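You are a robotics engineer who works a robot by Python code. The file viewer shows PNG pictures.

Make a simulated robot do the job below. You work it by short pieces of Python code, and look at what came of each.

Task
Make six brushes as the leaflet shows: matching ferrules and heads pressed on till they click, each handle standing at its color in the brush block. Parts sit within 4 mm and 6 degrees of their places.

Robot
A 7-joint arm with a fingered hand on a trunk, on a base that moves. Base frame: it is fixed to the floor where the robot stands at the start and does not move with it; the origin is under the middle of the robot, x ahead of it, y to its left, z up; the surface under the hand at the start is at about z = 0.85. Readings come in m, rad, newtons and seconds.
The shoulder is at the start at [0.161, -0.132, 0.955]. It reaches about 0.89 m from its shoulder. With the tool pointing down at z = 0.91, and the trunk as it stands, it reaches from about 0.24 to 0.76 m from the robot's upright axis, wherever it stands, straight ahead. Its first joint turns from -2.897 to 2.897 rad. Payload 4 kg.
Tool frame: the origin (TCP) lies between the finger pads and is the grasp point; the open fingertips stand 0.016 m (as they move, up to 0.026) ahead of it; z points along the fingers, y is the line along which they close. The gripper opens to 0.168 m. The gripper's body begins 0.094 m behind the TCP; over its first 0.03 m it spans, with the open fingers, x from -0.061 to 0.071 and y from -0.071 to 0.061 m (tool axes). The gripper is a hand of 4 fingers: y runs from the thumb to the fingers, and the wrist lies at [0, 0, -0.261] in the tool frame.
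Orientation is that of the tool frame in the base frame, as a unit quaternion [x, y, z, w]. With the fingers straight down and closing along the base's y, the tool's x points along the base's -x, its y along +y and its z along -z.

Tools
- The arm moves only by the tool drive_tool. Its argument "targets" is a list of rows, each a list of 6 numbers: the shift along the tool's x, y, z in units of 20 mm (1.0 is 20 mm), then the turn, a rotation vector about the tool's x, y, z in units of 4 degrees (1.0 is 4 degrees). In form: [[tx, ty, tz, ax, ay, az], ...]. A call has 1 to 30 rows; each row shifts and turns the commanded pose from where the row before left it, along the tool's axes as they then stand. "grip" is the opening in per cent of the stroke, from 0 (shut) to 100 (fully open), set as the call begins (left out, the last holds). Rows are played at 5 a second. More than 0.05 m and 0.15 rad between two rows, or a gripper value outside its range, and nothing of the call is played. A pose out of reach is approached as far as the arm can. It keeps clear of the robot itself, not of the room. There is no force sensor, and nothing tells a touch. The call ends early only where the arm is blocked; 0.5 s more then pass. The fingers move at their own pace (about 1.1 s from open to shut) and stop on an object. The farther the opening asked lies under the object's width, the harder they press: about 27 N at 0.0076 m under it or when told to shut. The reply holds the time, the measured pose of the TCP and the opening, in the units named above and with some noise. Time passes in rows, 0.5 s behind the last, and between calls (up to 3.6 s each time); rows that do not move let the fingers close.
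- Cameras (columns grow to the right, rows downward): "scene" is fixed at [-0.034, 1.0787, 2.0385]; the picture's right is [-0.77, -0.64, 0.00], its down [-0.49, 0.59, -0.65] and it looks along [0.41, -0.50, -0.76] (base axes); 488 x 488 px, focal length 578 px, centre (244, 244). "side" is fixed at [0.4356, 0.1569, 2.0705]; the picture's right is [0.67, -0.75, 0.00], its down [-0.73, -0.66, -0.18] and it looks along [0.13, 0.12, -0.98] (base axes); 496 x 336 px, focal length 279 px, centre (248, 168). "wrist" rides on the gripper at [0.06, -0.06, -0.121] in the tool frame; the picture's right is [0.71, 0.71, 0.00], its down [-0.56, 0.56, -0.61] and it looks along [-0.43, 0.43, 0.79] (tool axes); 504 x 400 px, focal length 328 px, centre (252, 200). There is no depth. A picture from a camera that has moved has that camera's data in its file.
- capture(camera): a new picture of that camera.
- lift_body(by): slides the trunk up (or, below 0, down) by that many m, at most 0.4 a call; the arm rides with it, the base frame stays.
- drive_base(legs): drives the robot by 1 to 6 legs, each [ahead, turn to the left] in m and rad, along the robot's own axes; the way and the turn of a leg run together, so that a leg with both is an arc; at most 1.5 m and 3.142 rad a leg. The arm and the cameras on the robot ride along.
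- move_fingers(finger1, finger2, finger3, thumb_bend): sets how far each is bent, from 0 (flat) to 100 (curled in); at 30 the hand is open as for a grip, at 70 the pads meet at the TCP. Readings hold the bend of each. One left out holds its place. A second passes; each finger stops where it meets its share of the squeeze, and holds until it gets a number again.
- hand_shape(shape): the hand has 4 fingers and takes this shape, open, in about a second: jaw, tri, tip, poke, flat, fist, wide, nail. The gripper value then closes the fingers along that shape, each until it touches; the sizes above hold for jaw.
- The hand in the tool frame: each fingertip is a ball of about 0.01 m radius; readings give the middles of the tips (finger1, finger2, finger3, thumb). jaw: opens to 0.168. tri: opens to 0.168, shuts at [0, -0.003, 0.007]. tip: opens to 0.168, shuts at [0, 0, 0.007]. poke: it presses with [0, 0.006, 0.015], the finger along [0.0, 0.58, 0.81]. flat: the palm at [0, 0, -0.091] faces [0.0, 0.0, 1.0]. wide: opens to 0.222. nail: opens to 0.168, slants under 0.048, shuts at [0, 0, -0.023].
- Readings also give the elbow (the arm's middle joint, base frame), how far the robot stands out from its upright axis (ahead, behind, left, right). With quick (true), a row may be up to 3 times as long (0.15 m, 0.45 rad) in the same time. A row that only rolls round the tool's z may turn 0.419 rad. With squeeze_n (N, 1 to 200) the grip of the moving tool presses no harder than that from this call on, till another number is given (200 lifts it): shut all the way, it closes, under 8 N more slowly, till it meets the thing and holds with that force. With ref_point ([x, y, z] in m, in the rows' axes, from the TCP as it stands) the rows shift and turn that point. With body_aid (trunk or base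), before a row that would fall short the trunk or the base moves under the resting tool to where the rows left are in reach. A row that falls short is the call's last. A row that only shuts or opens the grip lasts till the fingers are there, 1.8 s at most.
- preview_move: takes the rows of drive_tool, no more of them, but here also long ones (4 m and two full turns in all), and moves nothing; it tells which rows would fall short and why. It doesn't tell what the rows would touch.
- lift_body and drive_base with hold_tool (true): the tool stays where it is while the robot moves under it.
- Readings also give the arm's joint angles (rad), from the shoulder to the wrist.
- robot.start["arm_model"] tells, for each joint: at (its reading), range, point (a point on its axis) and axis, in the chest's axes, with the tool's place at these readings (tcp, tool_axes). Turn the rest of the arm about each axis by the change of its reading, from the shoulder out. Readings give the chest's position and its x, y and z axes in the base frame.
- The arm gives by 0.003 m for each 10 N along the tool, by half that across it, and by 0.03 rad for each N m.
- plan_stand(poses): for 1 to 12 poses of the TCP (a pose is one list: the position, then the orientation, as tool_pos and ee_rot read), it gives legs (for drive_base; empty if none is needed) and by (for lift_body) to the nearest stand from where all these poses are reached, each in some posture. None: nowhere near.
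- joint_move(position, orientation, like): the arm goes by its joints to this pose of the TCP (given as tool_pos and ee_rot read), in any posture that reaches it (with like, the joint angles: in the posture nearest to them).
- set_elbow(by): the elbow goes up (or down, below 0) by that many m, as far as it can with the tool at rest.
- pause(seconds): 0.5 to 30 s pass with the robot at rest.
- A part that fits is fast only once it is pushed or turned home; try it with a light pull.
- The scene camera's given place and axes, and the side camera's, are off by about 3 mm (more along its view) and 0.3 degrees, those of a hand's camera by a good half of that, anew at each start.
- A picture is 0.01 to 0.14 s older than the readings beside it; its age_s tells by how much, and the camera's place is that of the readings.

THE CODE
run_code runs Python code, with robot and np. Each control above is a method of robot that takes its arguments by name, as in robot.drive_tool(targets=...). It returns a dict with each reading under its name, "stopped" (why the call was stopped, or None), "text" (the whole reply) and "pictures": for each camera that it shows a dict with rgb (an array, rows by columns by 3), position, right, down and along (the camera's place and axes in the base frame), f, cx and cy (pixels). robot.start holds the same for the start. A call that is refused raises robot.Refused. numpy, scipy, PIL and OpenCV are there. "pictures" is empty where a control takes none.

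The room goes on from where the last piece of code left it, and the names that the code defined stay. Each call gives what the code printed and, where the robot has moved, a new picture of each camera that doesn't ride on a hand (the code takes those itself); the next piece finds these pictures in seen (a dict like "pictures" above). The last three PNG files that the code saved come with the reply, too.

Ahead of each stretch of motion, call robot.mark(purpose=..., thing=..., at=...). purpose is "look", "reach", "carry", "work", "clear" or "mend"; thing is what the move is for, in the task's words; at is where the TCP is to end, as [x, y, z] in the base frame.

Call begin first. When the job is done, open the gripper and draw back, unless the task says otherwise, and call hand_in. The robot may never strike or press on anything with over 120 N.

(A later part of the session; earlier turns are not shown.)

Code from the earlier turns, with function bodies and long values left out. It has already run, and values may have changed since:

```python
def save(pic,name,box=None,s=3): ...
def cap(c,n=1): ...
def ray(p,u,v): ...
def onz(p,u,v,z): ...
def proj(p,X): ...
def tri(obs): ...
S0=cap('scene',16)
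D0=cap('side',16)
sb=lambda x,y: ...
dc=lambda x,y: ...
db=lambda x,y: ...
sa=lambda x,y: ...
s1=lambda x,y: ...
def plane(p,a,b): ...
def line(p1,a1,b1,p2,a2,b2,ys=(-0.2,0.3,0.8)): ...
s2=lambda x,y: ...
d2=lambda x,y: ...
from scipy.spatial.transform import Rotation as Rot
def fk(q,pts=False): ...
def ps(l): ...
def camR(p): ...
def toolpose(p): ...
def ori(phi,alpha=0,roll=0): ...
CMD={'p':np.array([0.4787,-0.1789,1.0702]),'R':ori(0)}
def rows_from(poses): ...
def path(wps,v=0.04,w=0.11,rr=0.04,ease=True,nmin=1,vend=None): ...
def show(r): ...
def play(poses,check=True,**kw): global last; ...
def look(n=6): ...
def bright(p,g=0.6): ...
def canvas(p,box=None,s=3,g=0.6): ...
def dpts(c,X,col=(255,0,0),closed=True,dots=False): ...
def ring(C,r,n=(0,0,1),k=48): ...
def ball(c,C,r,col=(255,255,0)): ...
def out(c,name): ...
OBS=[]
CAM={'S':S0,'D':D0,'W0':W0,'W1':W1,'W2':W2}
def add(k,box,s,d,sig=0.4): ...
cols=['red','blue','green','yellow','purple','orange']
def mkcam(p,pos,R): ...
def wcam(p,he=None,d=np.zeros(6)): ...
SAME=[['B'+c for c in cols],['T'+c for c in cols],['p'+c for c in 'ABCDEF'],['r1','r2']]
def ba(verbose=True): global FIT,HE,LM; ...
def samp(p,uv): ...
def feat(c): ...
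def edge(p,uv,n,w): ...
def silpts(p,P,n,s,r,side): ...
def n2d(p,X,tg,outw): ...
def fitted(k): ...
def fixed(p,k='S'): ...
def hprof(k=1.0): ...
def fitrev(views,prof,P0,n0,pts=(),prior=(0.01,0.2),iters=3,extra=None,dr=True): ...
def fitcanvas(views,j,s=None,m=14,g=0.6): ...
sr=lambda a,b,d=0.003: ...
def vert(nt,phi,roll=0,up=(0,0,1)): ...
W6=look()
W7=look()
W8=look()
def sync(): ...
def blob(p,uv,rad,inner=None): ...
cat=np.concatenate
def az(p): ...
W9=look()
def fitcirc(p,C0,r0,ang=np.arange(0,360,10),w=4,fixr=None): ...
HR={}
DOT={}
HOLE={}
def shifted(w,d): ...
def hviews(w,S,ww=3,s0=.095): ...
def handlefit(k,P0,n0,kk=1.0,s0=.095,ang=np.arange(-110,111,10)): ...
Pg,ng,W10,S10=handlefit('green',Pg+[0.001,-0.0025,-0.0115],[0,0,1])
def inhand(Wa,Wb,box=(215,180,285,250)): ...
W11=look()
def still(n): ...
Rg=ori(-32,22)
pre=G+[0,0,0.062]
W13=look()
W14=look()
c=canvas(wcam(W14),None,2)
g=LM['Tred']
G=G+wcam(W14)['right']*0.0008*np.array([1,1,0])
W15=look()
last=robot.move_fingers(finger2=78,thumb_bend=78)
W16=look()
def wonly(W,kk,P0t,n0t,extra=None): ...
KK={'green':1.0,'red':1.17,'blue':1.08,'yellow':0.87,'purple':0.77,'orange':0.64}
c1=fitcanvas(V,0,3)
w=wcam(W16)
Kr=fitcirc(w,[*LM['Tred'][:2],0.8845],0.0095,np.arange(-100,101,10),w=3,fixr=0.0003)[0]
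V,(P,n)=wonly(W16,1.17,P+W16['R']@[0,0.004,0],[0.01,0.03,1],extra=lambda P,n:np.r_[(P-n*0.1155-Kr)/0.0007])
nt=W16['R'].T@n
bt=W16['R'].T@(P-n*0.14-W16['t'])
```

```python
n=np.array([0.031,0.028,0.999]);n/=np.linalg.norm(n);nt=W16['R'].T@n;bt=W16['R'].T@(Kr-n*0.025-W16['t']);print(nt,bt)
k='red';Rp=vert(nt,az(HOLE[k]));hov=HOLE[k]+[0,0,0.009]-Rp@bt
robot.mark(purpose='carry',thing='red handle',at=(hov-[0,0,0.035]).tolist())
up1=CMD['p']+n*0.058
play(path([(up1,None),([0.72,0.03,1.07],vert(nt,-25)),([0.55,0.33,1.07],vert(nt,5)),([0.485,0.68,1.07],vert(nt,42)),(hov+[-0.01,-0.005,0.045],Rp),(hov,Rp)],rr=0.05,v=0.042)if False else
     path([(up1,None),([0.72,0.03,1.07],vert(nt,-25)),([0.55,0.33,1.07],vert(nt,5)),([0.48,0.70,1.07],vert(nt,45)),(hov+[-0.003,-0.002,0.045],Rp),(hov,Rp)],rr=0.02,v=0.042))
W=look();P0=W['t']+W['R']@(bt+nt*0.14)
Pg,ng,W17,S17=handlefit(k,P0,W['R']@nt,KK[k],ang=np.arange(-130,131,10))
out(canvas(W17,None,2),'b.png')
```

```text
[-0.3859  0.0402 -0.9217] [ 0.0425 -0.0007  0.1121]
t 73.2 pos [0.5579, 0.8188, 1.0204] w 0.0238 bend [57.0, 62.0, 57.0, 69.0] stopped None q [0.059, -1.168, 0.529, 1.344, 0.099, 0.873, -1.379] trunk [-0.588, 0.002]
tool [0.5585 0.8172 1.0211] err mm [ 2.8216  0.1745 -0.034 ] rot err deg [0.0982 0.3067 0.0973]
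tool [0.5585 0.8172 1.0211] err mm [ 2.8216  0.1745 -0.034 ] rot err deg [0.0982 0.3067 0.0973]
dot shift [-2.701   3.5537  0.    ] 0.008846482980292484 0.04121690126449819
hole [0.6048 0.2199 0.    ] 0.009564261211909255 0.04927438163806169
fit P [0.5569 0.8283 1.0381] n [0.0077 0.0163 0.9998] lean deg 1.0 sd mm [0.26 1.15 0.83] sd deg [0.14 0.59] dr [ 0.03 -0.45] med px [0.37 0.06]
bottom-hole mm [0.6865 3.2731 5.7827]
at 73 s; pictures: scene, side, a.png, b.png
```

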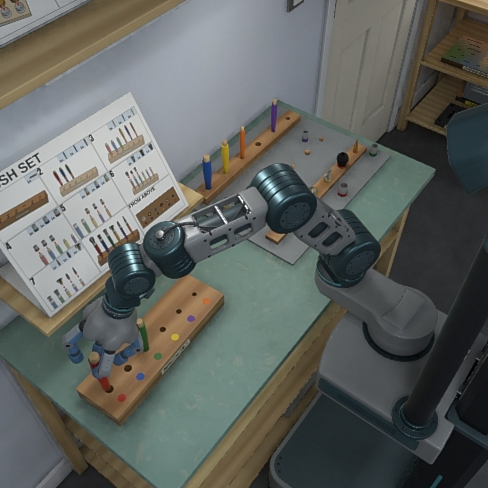

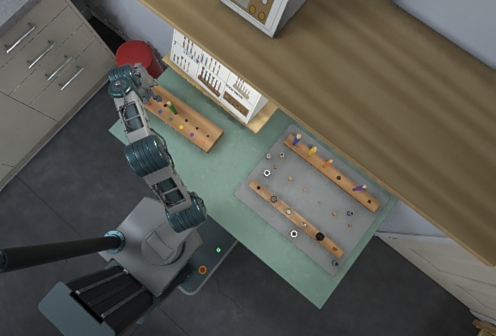

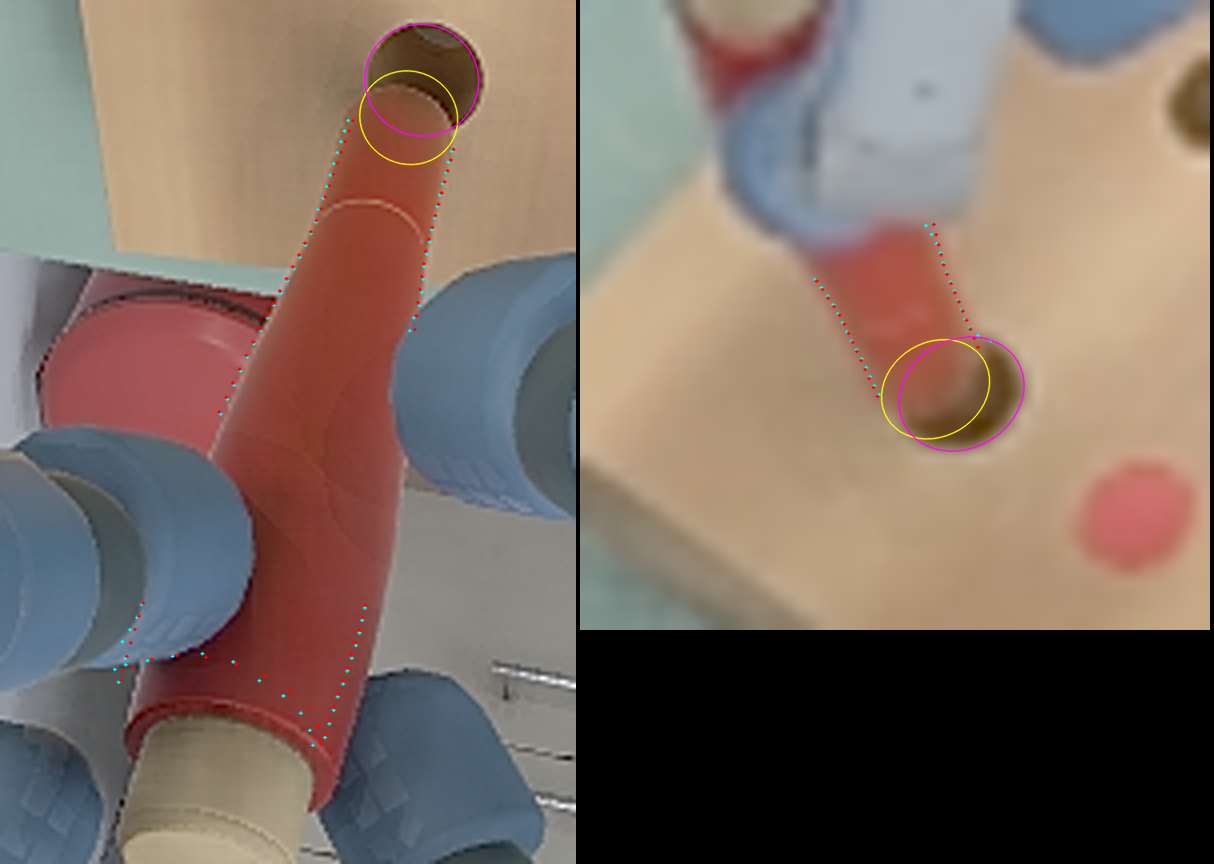

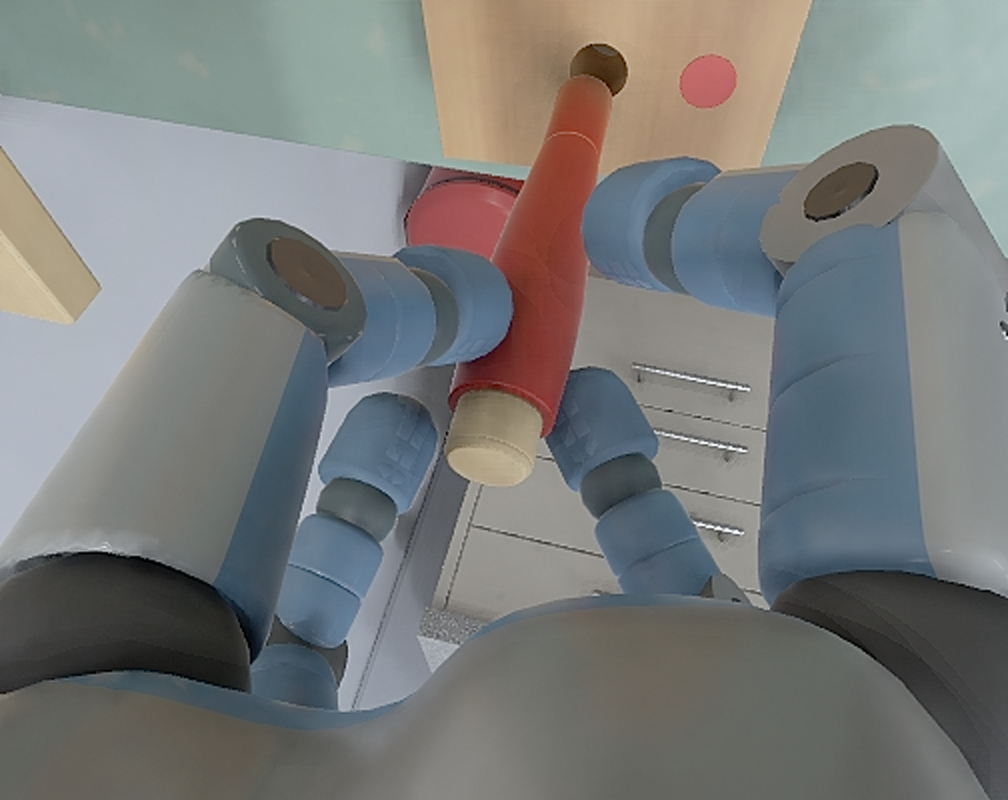

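```python
def handlefit(k,bt,nt,WS=None,s0=.1,ang=np.arange(-110,111,10),w=5,usehole=True):
    kk=KK[k]
    W,S=WS if WS else (look(),cap('scene',8));wc=wcam(W)
    C,r=fitcirc(wc,DOT[k],0.009,w=8);C,r=fitcirc(wc,C,0.009);d=DOT[k]-C;print('dot shift',d*1e3,round(r*1e3,2),round(fitcirc.med,2))
    if usehole:
        C2,r=fitcirc(shifted(wc,d),HOLE[k],HR[k]+0.0005,ang,w=2,fixr=0.0002);print('hole',(HOLE[k]-C2)*1e3,round(r*1e3,2),round(fitcirc.med,2));d=d+HOLE[k]-C2
    P0=W['t']+d+W['R']@(bt+nt*.14);n0=W['R']@nt
    V=hviews(shifted(wc,d),S,ww=w,s0=s0);V[0]['rings']=[(-0.016,0.0104*kk,np.arange(-80,81,16)),(-0.140,0.0070*kk,np.arange(-60,61,15))]
    P,n=fitrev(V,hprof(kk),P0,n0,prior=(0.003,0.02))
    cs=[fitcanvas(V,0,4,m=22),fitcanvas(V,1,14,m=16)]
    for c in cs:
        dpts(c,ring(P-n*0.140,0.007*kk,n),(255,255,0));dpts(c,ring(HOLE[k],HR[k]+0.0005),(255,0,255))
    out(cs,'a.png');e=P-n*.14-HOLE[k];print('bottom-hole mm',e*1e3)
    return dict(P=P,n=n,W=W,S=S,e=e,nt=W['R'].T@n,bt=W['R'].T@(P-n*.14-W['t']-d),d=d)
F=handlefit('red',bt+W17['R'].T@np.array([-0.001,0,0.001]),nt,(W17,S17),ang=np.arange(-130,131,10),w=6);print(F['bt'],F['nt'])
```

```text
dot shift [-2.7036  3.5621  0.    ] 8.85 0.05
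hole [0.6073 0.2116 0.    ] 9.56 0.05
fit P [0.5548 0.8307 1.0443] n [-0.017   0.0368  0.9992] lean deg 2.3 sd mm [0.08 0.37 0.24] sd deg [0.05 0.15] dr [ 0.34 -0.32] med px [0.29 0.08]
bottom-hole mm [ 2.0394  2.7502 12.0334]
[ 0.0411 -0.003   0.1093] [-0.399   0.082  -0.9133]
at 73 s; pictures: a.png
```

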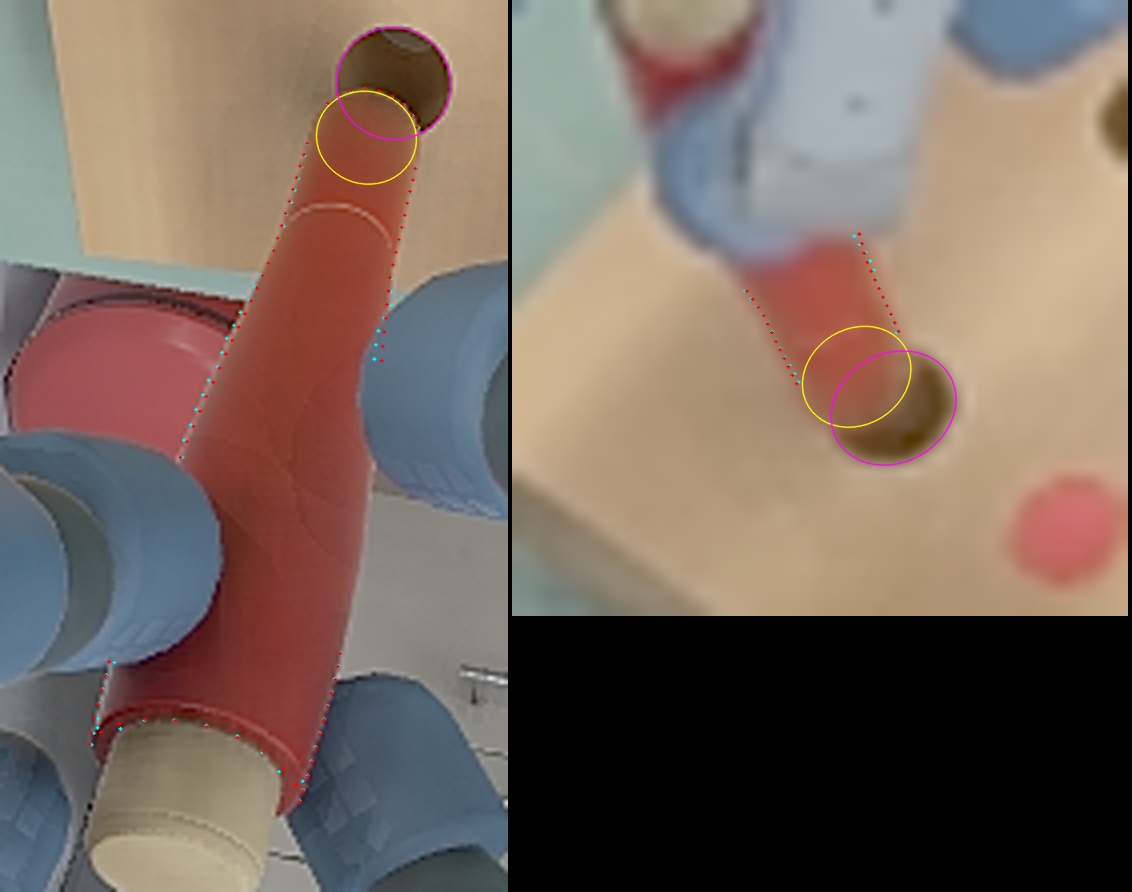

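```python
OBS=[o for o in OBS if not(o[1][0]=='B' and o[0]=='S')]
Sf=fixed(S0)
for k in cols:
    OBS.append(('S','B'+k,*proj(Sf,HOLE[k]),0.15));OBS.append(('S','d'+k,*proj(Sf,DOT[k]),0.15))
Df=fixed(D0,'D')
for k in cols:
    u,r=blob(D0,proj(Df,DOT[k]),4);OBS.append(('D','d'+k,*u,0.2))
SAME[0]=['B'+c for c in cols]+['d'+c for c in cols]
def addw(name,W,items):
    CAM[name]=W;w=wcam(W)
    for n,ang in items:
        k=n[1:];C0=(HOLE if n[0]=='B' else DOT)[k];r0=HR[k]+.0005 if n[0]=='B' else .009
        C,r=fitcirc(w,C0,r0,ang,w=7,fixr=0.0003);C,r=fitcirc(w,C,r0,ang,w=3,fixr=0.0003);print(name,n,((C-C0)*1e3).round(1),round(r*1e3,2),round(fitcirc.med,2))
        if fitcirc.med<0.2 and abs(r-r0)<0.0006: OBS.append((name,n,*proj(w,C),0.3))
A=np.arange(0,360,10);Hf=np.arange(-120,121,10)
addw('W6',W6,[('Bpurple',A),('Byellow',A)]);addw('W7',W7,[('Bpurple',A),('Byellow',A)]);addw('W8',W8,[('Bpurple',A),('Byellow',A)])
addw('W9',W9,[('Bgreen',Hf),('dgreen',A)]);addw('W10',W10,[('Bgreen',np.arange(-100,101,10)),('dgreen',A),('Bred',A)])
addw('W11',W11,[('dgreen',A)]);addw('W13',W13,[('dgreen',np.arange(60,300,10))]);addw('W17',W17,[('Bred',Hf),('dred',A)])
ba()
```

```text
W6 Bpurple [ 1.1 -0.6  0. ] 6.56 0.05
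W6 Byellow [ 1.1 -0.3  0. ] 7.24 0.04
W7 Bpurple [ 2.8 -0.4  0. ] 6.54 0.04
W7 Byellow [ 2.8 -0.4  0. ] 7.16 0.07
W8 Bpurple [ 0.6 -3.3  0. ] 6.52 0.04
W8 Byellow [ 0.6 -3.7  0. ] 7.09 0.03
W9 Bgreen [ 1.3 -1.5  0. ] 8.24 0.06
W9 dgreen [ 1.5 -1.3  0. ] 8.91 0.05
W10 Bgreen [ 1.6 -1.7  0. ] 8.35 0.11
W10 dgreen [ 1.9 -1.6  0. ] 8.84 0.05
W10 Bred [ 1.8 -3.   0. ] 9.46 0.06
W11 dgreen [ 1.5 -2.9  0. ] 8.83 0.07
W13 dgreen [ 1.3 -1.6  0. ] 8.89 0.06
W17 Bred [ 2.1 -3.8  0. ] 9.56 0.04
W17 dred [ 2.7 -3.6  0. ] 8.85 0.05
HE [-0.1804  0.9052  0.4192] [ 0.0528  0.0042 -0.0375] cost 24.54980090734483 322
S [ 1.9 -3.6 -1.4] [-0.06 -0.32 -0.34]
D [ 0.2 -0.   2.2] [-0.13  0.12 -0.28]
W0 [ 0.3 -0.5  0.3] [-0.01 -0.01 -0.01]
W1 [-0.4  0.1 -0.4] [0.01 0.02 0.  ]
W2 [ 0.2  0.4 -0.1] [-0.   -0.01  0.  ]
W6 [ 0.3 -0.5 -0.6] [-0.02 -0.   -0.01]
W7 [-1.  -0.3 -0.8] [-0.02  0.02  0.02]
W8 [0.3 0.3 0.5] [ 0.02 -0.01 -0.01]
W9 [ 0.2 -0.4 -0.2] [-0. -0.  0.]
W10 [-0.2 -0.4  0.2] [0. 0. 0.]
W11 [0.2 0.6 0.4] [ 0. -0. -0.]
W13 [ 0.3 -0.1 -0. ] [-0.   -0.01  0.  ]
W17 [-0.4  1.   0.7] [ 0.01  0.01 -0.  ]
Bblue [0.5623 0.7619 0.8922] []
Bgreen [0.568  0.7021 0.8923] []
Borange [0.5847 0.5224 0.8923] []
Bpurple [0.5792 0.5823 0.8923] []
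Bred [0.5568 0.8214 0.8921] []
Byellow [0.5736 0.6421 0.8923] []
Fblue [0.6322 0.2217 0.8948] []
Fgreen [ 0.5367 -0.232   0.8924] [('D', [0.7, 0.5])]
Forange [0.6919 0.2658 0.8949] []
Fpurple [ 0.7368 -0.1539  0.8932] []
Fred [ 0.5138 -0.0273  0.8937] []
Fyellow [0.7352 0.2257 0.8939] []
Kgreen [ 0.8259 -0.1811  0.8854] []
Tblue [0.8106 0.2174 1.0007] []
Tgreen [ 0.8259 -0.1804  1.0008] []
Torange [0.8162 0.0582 1.0008] []
Tpurple [ 0.8229 -0.1018  1.0008] []
Tred [ 0.82   -0.0219  1.0008] []
Tyellow [0.8133 0.1371 1.0007] []
dblue [0.5265 0.7584 0.8922] []
dgreen [0.5323 0.6988 0.8923] []
dorange [0.5486 0.5188 0.8922] []
dpurple [0.5431 0.579  0.8923] []
dred [0.5211 0.8182 0.8921] []
dyellow [0.5374 0.6386 0.8923] []
pA [ 0.6976 -0.1865  0.8675] []
pB [ 0.6943 -0.1067  0.8676] []
pC [ 0.6911 -0.0273  0.8676] []
pD [0.6885 0.0522 0.8676] []
pE [0.6855 0.1319 0.8676] []
pF [0.6821 0.2115 0.8675] []
r1 [ 0.5606 -0.2318  0.8702] []
r2 [ 0.5999 -0.2304  0.8703] []
tc [ 0.9348 -0.2776  0.8542] []
at 73 s; pictures: none, as the robot has not moved
```

```python
for k in cols: HOLE[k]=LM['B'+k].copy();DOT[k]=LM['d'+k].copy()
def tenon(k): return 0.0104*KK[k]-0.002
def handlefit(k,bt,nt,WS=None,s0=.1,ang=np.arange(-110,111,10),w=5,usehole=True,sil=None):
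    kk=KK[k]
    W,S=WS if WS else (look(),cap('scene',8));wc=wcam(W)
    C,r=fitcirc(wc,DOT[k],0.009,w=8);C,r=fitcirc(wc,C,0.009);d=DOT[k]-C;print('dot shift',d*1e3,round(r*1e3,2),round(fitcirc.med,2))
    if fitcirc.med>0.25 or abs(r-0.0089)>0.0005: d=np.zeros(3);print('dot not used')
    if usehole:
        C2,r=fitcirc(shifted(wc,d),HOLE[k],HR[k]+0.0005,ang,w=3,fixr=0.0002);print('hole',(HOLE[k]-C2)*1e3,round(r*1e3,2),round(fitcirc.med,2));d=d+HOLE[k]-C2
    P0=W['t']+d+W['R']@(bt+nt*.14);n0=W['R']@nt
    V=hviews(shifted(wc,d),S,ww=w,s0=s0);V[0]['rings']=[(-0.016,tenon(k),np.arange(-70,71,14)),(-0.140,0.0070*kk,np.arange(-60,61,15)),(-0.0015,tenon(k)-0.0004,np.arange(120,241,20))]
    if sil: V[0]['sil']=sil
    P,n=fitrev(V,hprof(kk),P0,n0,prior=(0.003,0.02))
    cs=[fitcanvas(V,0,4,m=16),fitcanvas(V,1,14,m=30)]
    for c in cs:
        dpts(c,ring(P-n*0.140,0.007*kk,n),(255,255,0));dpts(c,ring(HOLE[k],HR[k]+0.0005),(255,0,255));dpts(c,ring(P,tenon(k)-.001,n),(255,255,0))
    out(cs,'a.png');e=P-n*.14-HOLE[k];print('bottom-hole mm',e*1e3)
    return dict(P=P,n=n,W=W,S=S,e=e,nt=W['R'].T@n,bt=W['R'].T@(P-n*.14-W['t']-d),d=d)
F=handlefit('red',F['bt'],F['nt'],(W17,S17),ang=np.arange(-130,131,10),w=5);print(F['bt'],F['nt'])
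```

```text
dot shift [-0.5639  1.4215  0.    ] 8.89 0.05
hole [0.2228 0.0382 0.    ] 9.6 0.05
fit P [0.5564 0.8287 1.0436] n [-0.0178  0.0303  0.9994] lean deg 2.0 sd mm [0.08 0.36 0.23] sd deg [0.05 0.14] dr [ 0.41 -0.33] med px [0.27 0.07]
bottom-hole mm [ 2.0745  3.0698 11.6169]
[ 0.0405 -0.0022  0.1103] [-0.3941  0.0784 -0.9157]
at 73 s; pictures: a.png
```

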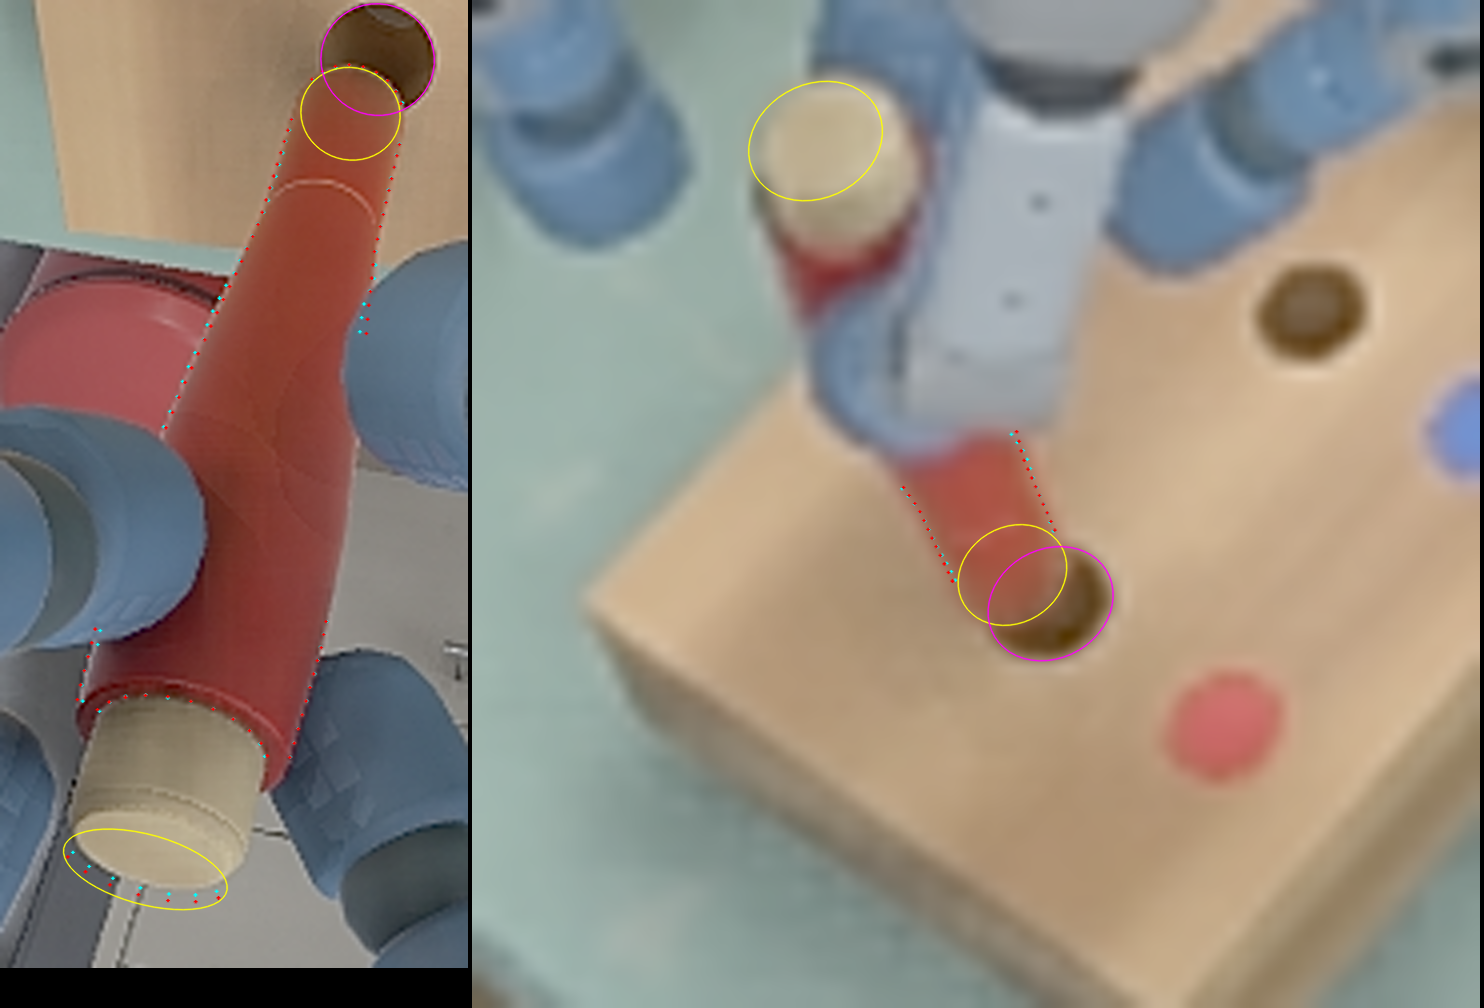

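```python
TL=0.014
def handlefit(k,bt,nt,WS=None,s0=.1,ang=np.arange(-110,111,10),w=5,usehole=True,sil=None,stop=True):
    kk=KK[k]
    W,S=WS if WS else (look(),cap('scene',8));wc=wcam(W)
    C,r=fitcirc(wc,DOT[k],0.009,w=8);C,r=fitcirc(wc,C,0.009);d=DOT[k]-C;print('dot shift',d*1e3,round(r*1e3,2),round(fitcirc.med,2))
    if fitcirc.med>0.25 or abs(r-0.0089)>0.0005: d=np.zeros(3);print('dot not used')
    if usehole:
        C2,r=fitcirc(shifted(wc,d),HOLE[k],HR[k]+0.0005,ang,w=3,fixr=0.0002);print('hole',(HOLE[k]-C2)*1e3,round(r*1e3,2),round(fitcirc.med,2));d=d+HOLE[k]-C2
    P0=W['t']+d+W['R']@(bt+nt*.14);n0=W['R']@nt
    V=hviews(shifted(wc,d),S,ww=w,s0=s0);V[0]['rings']=[(-TL,tenon(k),np.arange(-70,71,14)),(-0.140,0.0070*kk,np.arange(-60,61,15)),(-0.0003,tenon(k)-0.0012,np.arange(140,221,20))]
    if sil: V[0]['sil']=sil
    if stop: V[1]['rings']=[(-0.002,tenon(k),np.arange(90,271,20))]
    P,n=fitrev(V,hprof(kk),P0,n0,prior=(0.003,0.02))
    cs=[fitcanvas(V,0,4,m=16),fitcanvas(V,1,12,m=10)]
    for c in cs:
        dpts(c,ring(P-n*0.140,0.007*kk,n),(255,255,0));dpts(c,ring(HOLE[k],HR[k]+0.0005),(255,0,255));dpts(c,ring(P,tenon(k)-.001,n),(255,255,0))
    out(cs,'a.png');e=P-n*.14-HOLE[k];print('bottom-hole mm',e*1e3)
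    return dict(P=P,n=n,W=W,S=S,e=e,nt=W['R'].T@n,bt=W['R'].T@(P-n*.14-W['t']-d),d=d)
F=handlefit('red',F['bt'],F['nt']+[0.005,-0.005,0],(W17,S17),ang=np.arange(-130,131,10),w=5);print(F['bt'],F['nt'])
```

```text
dot shift [-0.5639  1.4215  0.    ] 8.89 0.05
hole [0.2228 0.0382 0.    ] 9.6 0.05
fit P [0.5563 0.8268 1.0428] n [-0.019   0.0133  0.9997] lean deg 1.3 sd mm [0.07 0.21 0.15] sd deg [0.05 0.09] dr [ 0.35 -0.32] med px [0.23 0.08]
bottom-hole mm [ 2.0924  3.5107 10.7633]
[ 0.0405 -0.002   0.1113] [-0.3817  0.0685 -0.9218]
at 73 s; pictures: a.png
```

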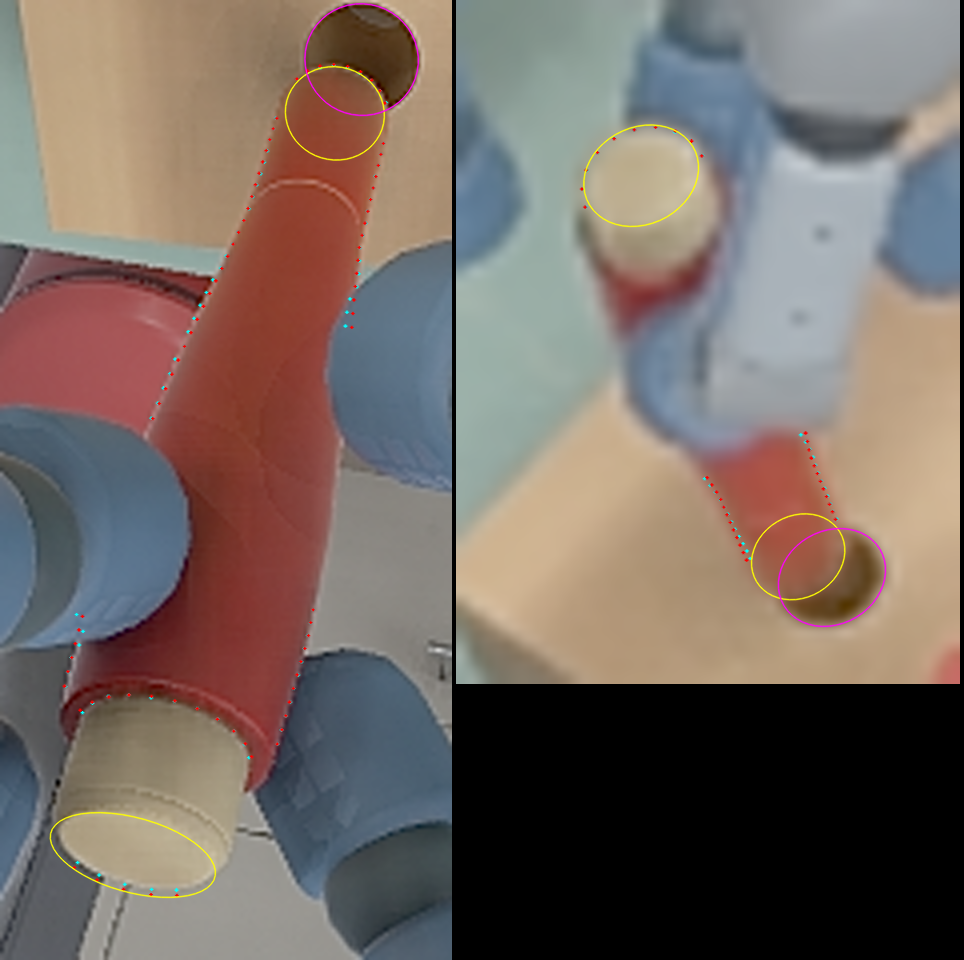

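```python
def align(a,b=(0,0,1)):
    a=np.array(a,float);a/=np.linalg.norm(a);b=np.array(b,float);b/=np.linalg.norm(b);ax=np.cross(a,b);s=np.linalg.norm(ax)
    return Rot.from_rotvec(ax/max(s,1e-9)*np.arctan2(s,a@b)).as_matrix()
def about(pt,Q,shift):
    """turn the commanded pose by Q about the tool point pt, and shift it"""
    R=Q@CMD['R'];return (CMD['p']+CMD['R']@pt+np.array(shift)-R@pt,R)
def settle(ps,n=2): return ps+[ps[-1]]*n
play(settle(path([about(F['bt'],align(F['n']),[-0.0013,-0.0028,-0.0072])],v=0.01)))
F=handlefit('red',F['bt'],F['nt'],ang=np.arange(-100,101,10),w=4);print(F['bt'],F['nt'])
```

```text
t 74.3 pos [0.5581, 0.814, 1.0132] w 0.0238 bend [57.0, 62.0, 57.0, 69.0] stopped None q [0.089, -1.18, 0.529, 1.374, 0.058, 0.836, -1.354] trunk [-0.588, 0.002]
tool [0.5575 0.8134 1.0147] err mm [0.9147 0.7616 0.8556] rot err deg [0.3453 0.045  0.1607]
dot shift [ 1.0607 -0.6747  0.    ] 8.98 0.06
hole [-0.0396  0.0944  0.    ] 9.61 0.08
fit P [0.557  0.8219 1.0358] n [-0.0047  0.0026  1.    ] lean deg 0.3 sd mm [0.07 0.24 0.16] sd deg [0.05 0.11] dr [ 0.41 -0.42] med px [0.18 0.13]
bottom-hole mm [0.8621 0.0706 3.7288]
[ 0.0405 -0.0019  0.1121] [-0.3864  0.073  -0.9195]
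at 74 s; pictures: scene, side, a.png
```

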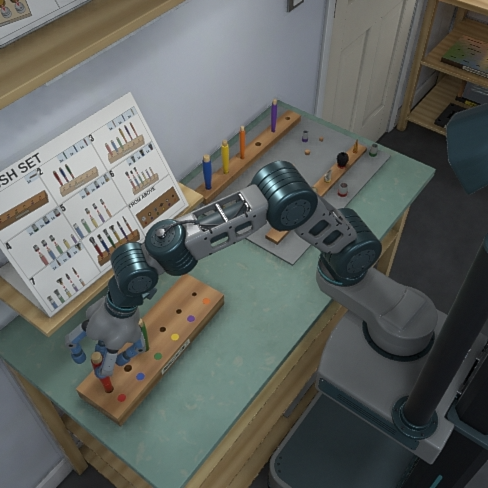

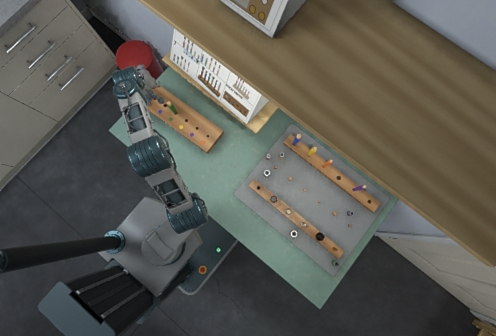

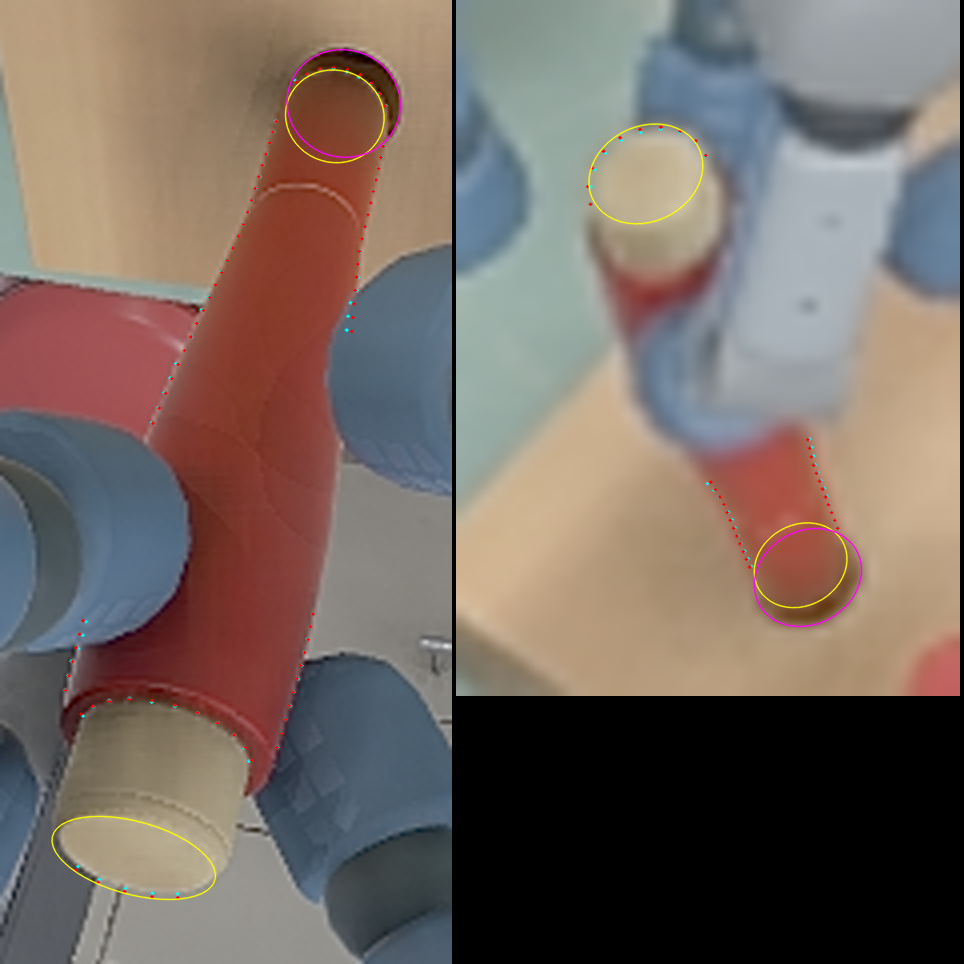

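```python
def insert(F,depth=0.0287):
    e=F['e'];p1=CMD['p']-[e[0],e[1],max(e[2]-0.002,0.0005)];p2=CMD['p']-[e[0],e[1],e[2]+depth]
    play([(p1,CMD['R'].copy())]+[(p1+(p2-p1)*t,CMD['R'].copy()) for t in(0.08,0.22,0.45,0.7,0.9,1)])
    W=look();print('slip px',inhand(F['W'],W),last['fingertips'])
    out([canvas(F['W'],(205,20,325,255),4),canvas(W,(205,20,325,255),4)],'a.png');return W
W19=insert(F)
```

```text
t 76.0 pos [0.5566, 0.8144, 0.9815] w 0.0238 bend [57.0, 62.0, 57.0, 69.0] stopped None q [0.106, -1.201, 0.569, 1.424, 0.056, 0.745, -1.346] trunk [-0.588, 0.002]
tool [0.556  0.8132 0.9826] err mm [0.2956 0.6306 1.1928] rot err deg [ 0.2888 -0.0639  0.0855]
slip px [0.11 0.91] [[0.0373, -0.0002, 0.0068], [0.0012, 0.027, 0.0076], [-0.0378, -0.0006, 0.0077], [0.0002, -0.0108, 0.0065]]
at 76 s; pictures: scene, side, a.png
```

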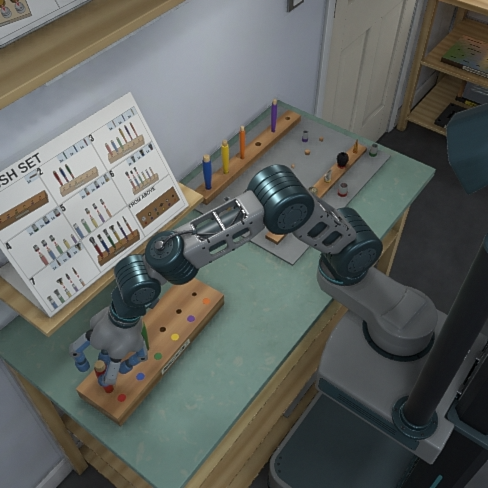

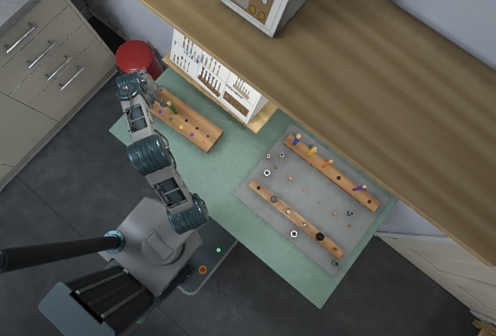

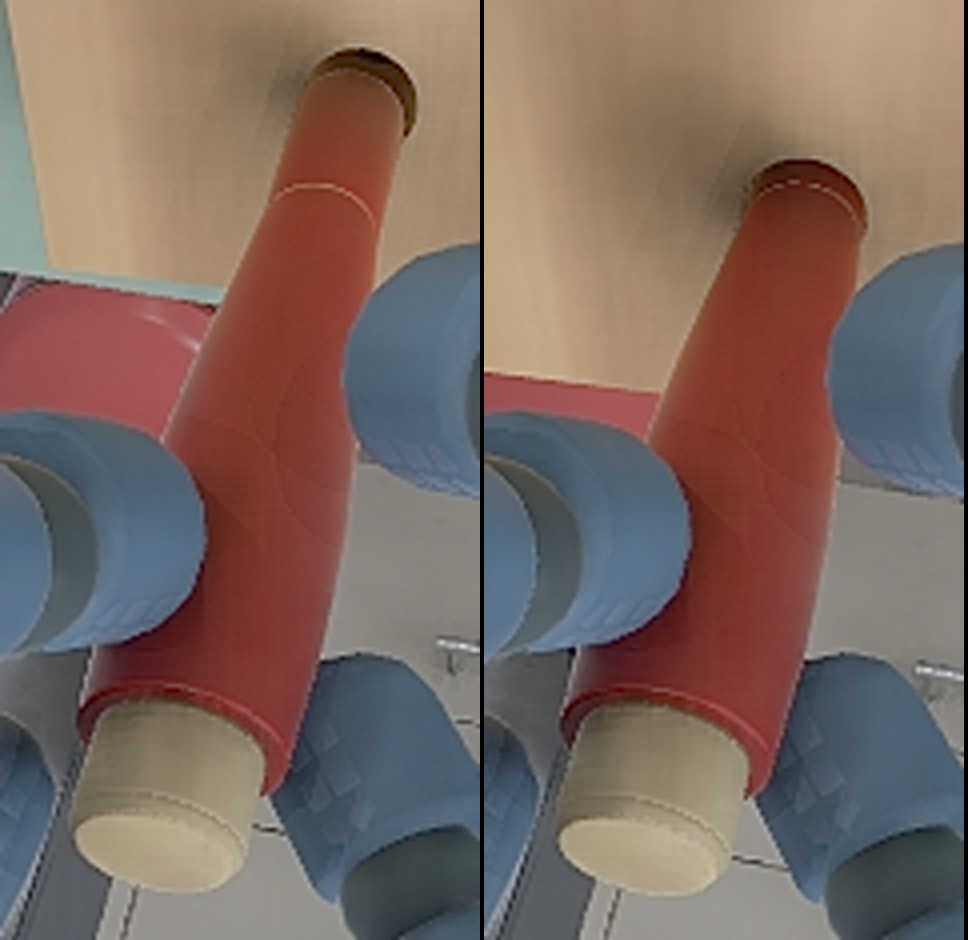

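```python
def release(thing,up=0.075,grip=33):
    robot.mark(purpose='clear',thing=thing,at=(CMD['p']+[0,0,up]).tolist())
    play(still(2)+path([(CMD['p']+[0,0,up],None)],v=0.03),grip=grip)
def tohandle(k,phi,al,via):
    global Rg,G
    Rg=ori(phi,al);Cg=np.array([*LM['T'+k][:2],0.974]);G=Cg-Rg[:,2]*0.007-Rg[:,1]*max(0.0112*KK[k]-0.0078,0);pre=G+[0,0,0.058]
    robot.mark(purpose='reach',thing=k+' handle',at=G.tolist())
    d=np.array([np.cos(np.radians(phi)),np.sin(np.radians(phi)),0])
    play(settle(path(via+[(pre-0.035*d+[0,0,0.028],Rg),(pre,Rg)],rr=0.05),1))
    W=look();c=canvas(wcam(W),(150,0,400,200),4);g=LM['T'+k]
    dpts(c,ring(g,tenon(k)-.001));dpts(c,ring(g-[0,0,TL],0.0104*KK[k]));dpts(c,ring([*g[:2],0.8853],HR[k]+.0005));out(c,'a.png');return W
release('red handle');W20=look()
W21=tohandle('blue',-20,18,[([0.555,0.36,1.08],ori(5,20))])
out(canvas(W20,None,2),'b.png')
```

```text
t 77.9 pos [0.5564, 0.8139, 1.0561] w 0.0556 bend [57.0, 57.0, 57.0, 57.0] stopped None q [0.04, -1.126, 0.468, 1.318, 0.065, 0.955, -1.368] trunk [-0.588, 0.002]
tool [0.5573 0.8131 1.0575] err mm [1.5308 0.5186 1.0994] rot err deg [ 0.2897 -0.0822  0.0341]
t 82.8 pos [0.8058, 0.2154, 1.038] w 0.0556 bend [57.0, 57.0, 57.0, 57.0] stopped None q [0.668, -0.688, 0.538, 1.246, 0.255, 1.058, -1.398] trunk [-0.588, 0.002]
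tool [0.8066 0.2168 1.0384] err mm [-0.5651  2.7017 -0.247 ] rot err deg [ 0.1049  0.0992 -0.1962]
at 83 s; pictures: scene, side, a.png, b.png
```

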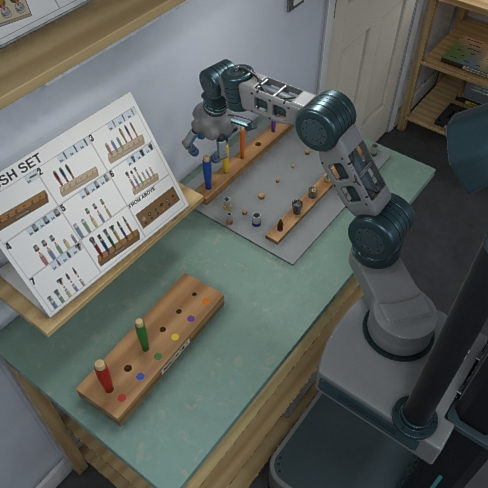

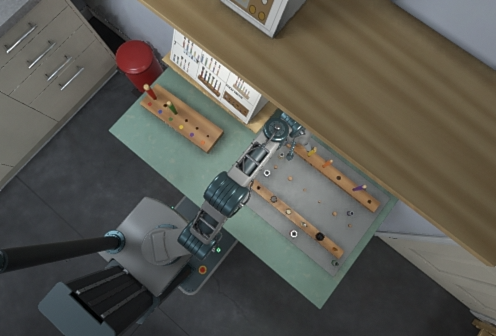

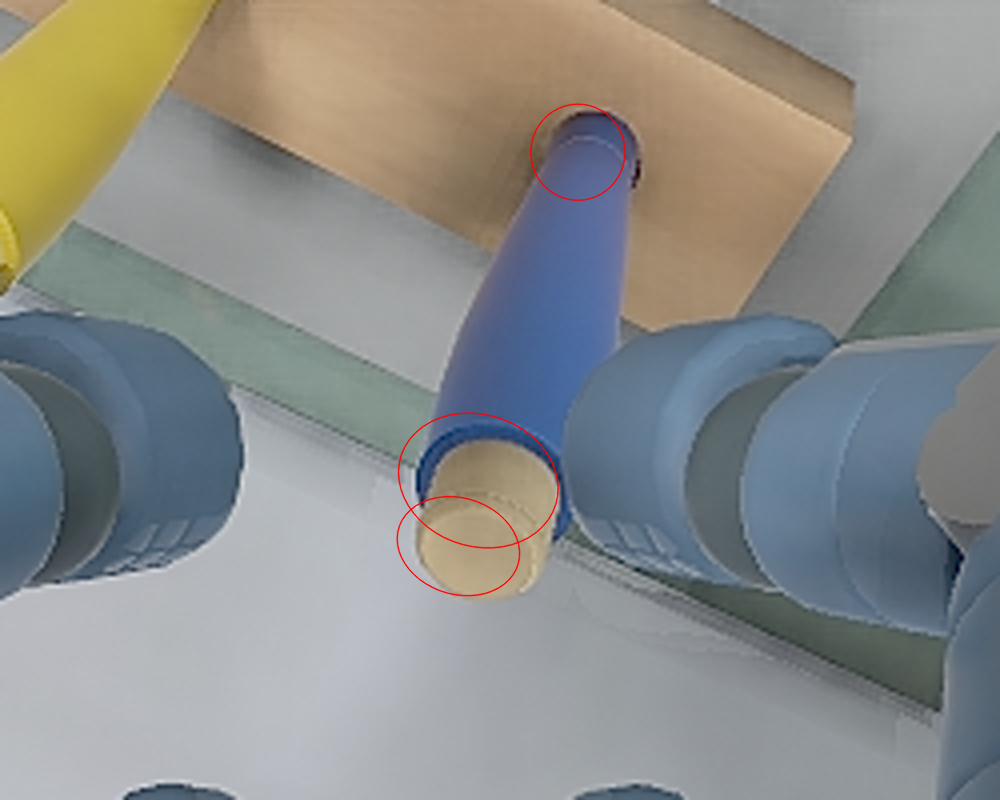

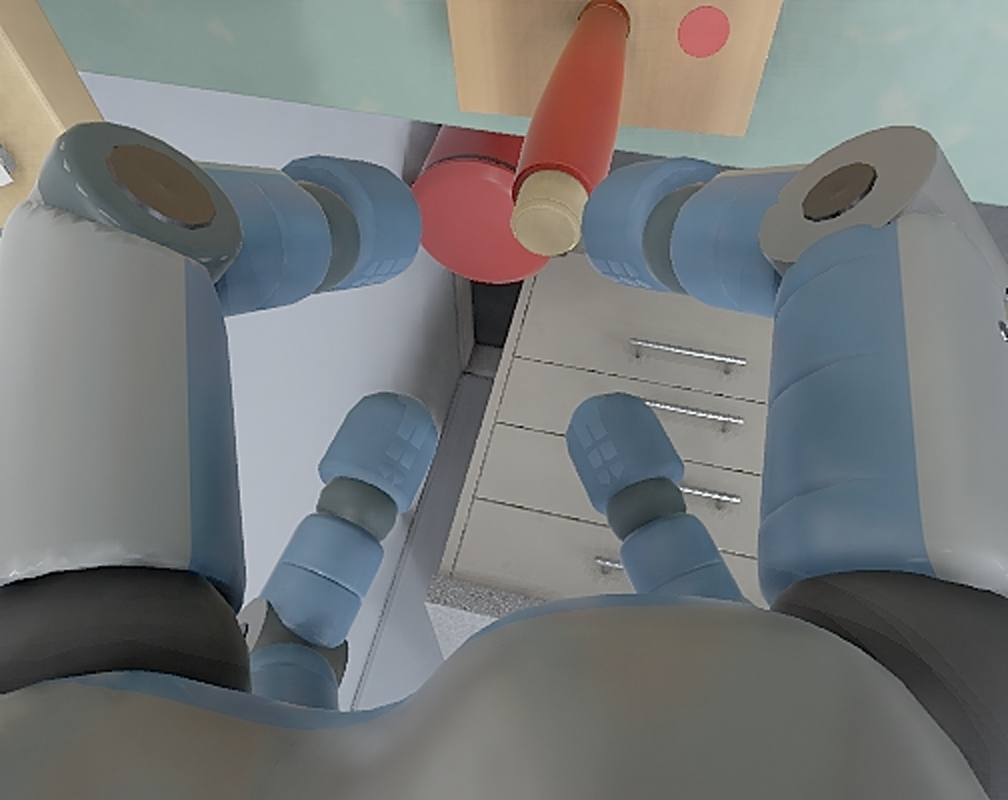

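```python
def pinch(k):
    play(path([(G,Rg)],v=0.02));Wa=look()
    global last
    last=robot.move_fingers(finger2=78,thumb_bend=78);show(last);print(last['fingertips'])
    Wb=look();res=[];cs=[]
    for W in(Wa,Wb):
        w=wcam(W);K=fitcirc(w,[*LM['T'+k][:2],0.8853],HR[k]+.0005,np.arange(-100,101,10),w=5,fixr=0.0003)[0]
        V=[dict(p=w,sil=[(cat([sr(.016,.026,.002),sr(.066,.108)]),1),(cat([sr(.016,.036,.002),sr(.094,.108)]),-1)],rings=[(-TL,tenon(k),np.arange(-70,71,14))],w=6)]
        P,n=fitrev(V,hprof(KK[k]),K+[0,0,0.1155],[0,0,1],prior=(0.003,0.03),extra=lambda P,n:(P-n*0.1155-K)/0.0007);res.append((K,n));cs.append(fitcanvas(V,0,4))
    out(cs,'a.png');n=res[1][1]-res[0][1]+[0,0,1];n/=np.linalg.norm(n)
    nt=Wb['R'].T@n;bt=Wb['R'].T@(res[1][0]-n*0.0245-Wb['t']);print('n',n,'nt',nt,'bt',bt,'grip point',bt+nt*.113);return n,nt,bt
n,nt,bt=pinch('blue')
```

```text
t 84.5 pos [0.8075, 0.2145, 0.9823] w 0.0556 bend [57.0, 57.0, 57.0, 57.0] stopped None q [0.703, -0.723, 0.595, 1.356, 0.199, 0.894, -1.332] trunk [-0.588, 0.002]
tool [0.8065 0.2152 0.9806] err mm [-0.5952  1.1021 -0.0283] rot err deg [-0.0234  0.0088 -0.2397]
t 85.7 pos [0.8077, 0.2149, 0.9826] w 0.0241 bend [57.0, 63.0, 57.0, 68.0] stopped None q [0.703, -0.721, 0.595, 1.354, 0.197, 0.894, -1.332] trunk [-0.588, 0.002]
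[[0.0373, -0.0002, 0.0068], [-0.0002, 0.0247, 0.0068], [-0.0371, 0.0, 0.0065], [0.0, -0.0118, 0.0057]]
tool [0.8067 0.2155 0.9809] err mm [-0.4628  1.4255  0.2391] rot err deg [ 0.0078 -0.0195 -0.2026]
fit P [0.8087 0.2194 1.0011] n [-0.0002  0.0062  1.    ] lean deg 0.4 sd mm [0.85 0.21 0.66] sd deg [0.52 0.13] dr [-0.09] med px [0.11]
fit P [0.809  0.2181 1.0009] n [-0.001   0.0009  1.    ] lean deg 0.1 sd mm [0.76 0.19 0.59] sd deg [0.48 0.12] dr [0.] med px [0.15]
n [-0.0008 -0.0052  1.    ] nt [-0.3103 -0.0049 -0.9506] bt [0.0363 0.0046 0.1145] grip point [0.0013 0.004  0.0071]
at 86 s; pictures: scene, side, a.png
```

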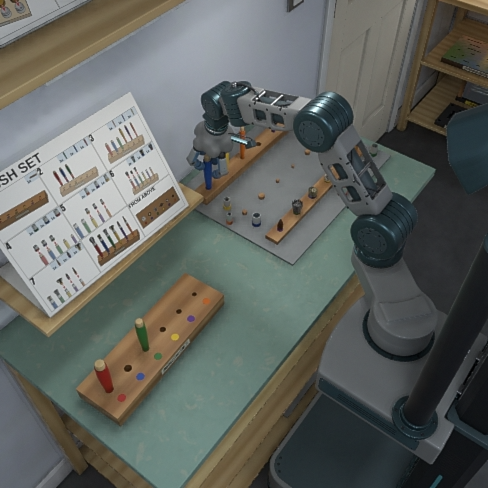

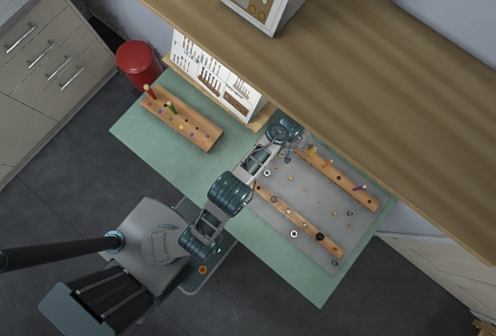

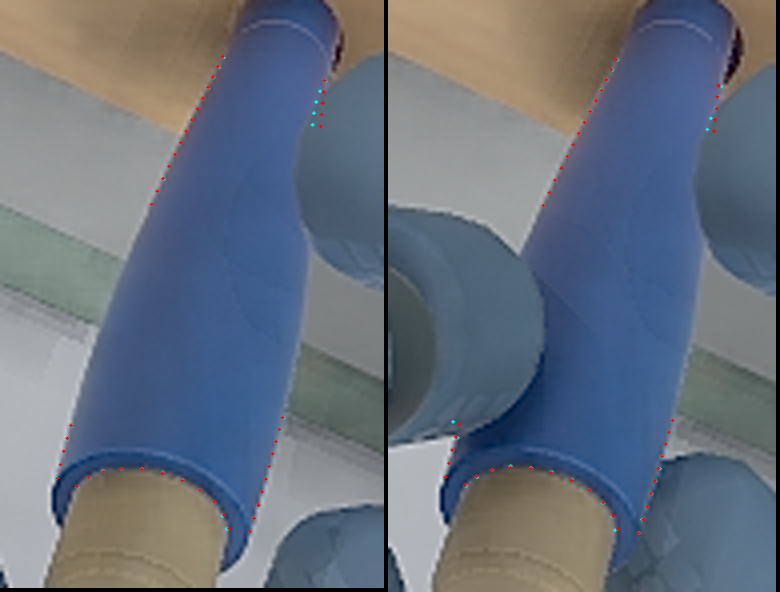

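```python
def carryhandle(k,n,nt,bt,via,h=0.007,phi=None):
    Rp=vert(nt,az(HOLE[k]) if phi is None else phi);hov=HOLE[k]+[0,0,h]-Rp@bt
    robot.mark(purpose='carry',thing=k+' handle',at=(hov-[0,0,h+0.028]).tolist())
    wp=[(CMD['p']+n*0.06,None)]+[(np.array(p),vert(nt,f)) for p,f in via]+[(hov+[-0.002,0,0.047],Rp),(hov,Rp)]
    play(settle(path(wp,rr=0.025,v=0.042),2))
    return handlefit(k,bt,nt,ang=np.arange(-110,111,10),w=6)
F=carryhandle('blue',n,nt,bt,[((0.70,0.22,1.065),-10),((0.54,0.37,1.065),8),((0.485,0.72,1.065),44)]);print(F['bt'],F['nt'])
```

```text
t 91.3 pos [0.5657, 0.76, 1.0182] w 0.0234 bend [57.0, 62.0, 57.0, 69.0] stopped None q [0.126, -1.21, 0.464, 1.431, 0.176, 0.939, -1.403] trunk [-0.588, 0.002]
tool [0.5667 0.7582 1.0201] err mm [ 2.1765 -0.2422  0.7717] rot err deg [ 0.1752  0.0036 -0.0309]
dot shift [-0.6649  0.7305  0.    ] 8.93 0.05
hole [-0.0401  0.2177  0.    ] 8.96 0.07
fit P [0.5632 0.768  1.0378] n [-0.0387  0.0429  0.9983] lean deg 3.3 sd mm [0.09 0.29 0.24] sd deg [0.06 0.14] dr [ 0.34 -0.18] med px [0.29 0.12]
bottom-hole mm [6.2751 0.14   5.8354]
[0.0344 0.0005 0.1172] [-0.3156  0.0548 -0.9473]
at 91 s; pictures: scene, side, a.png
```

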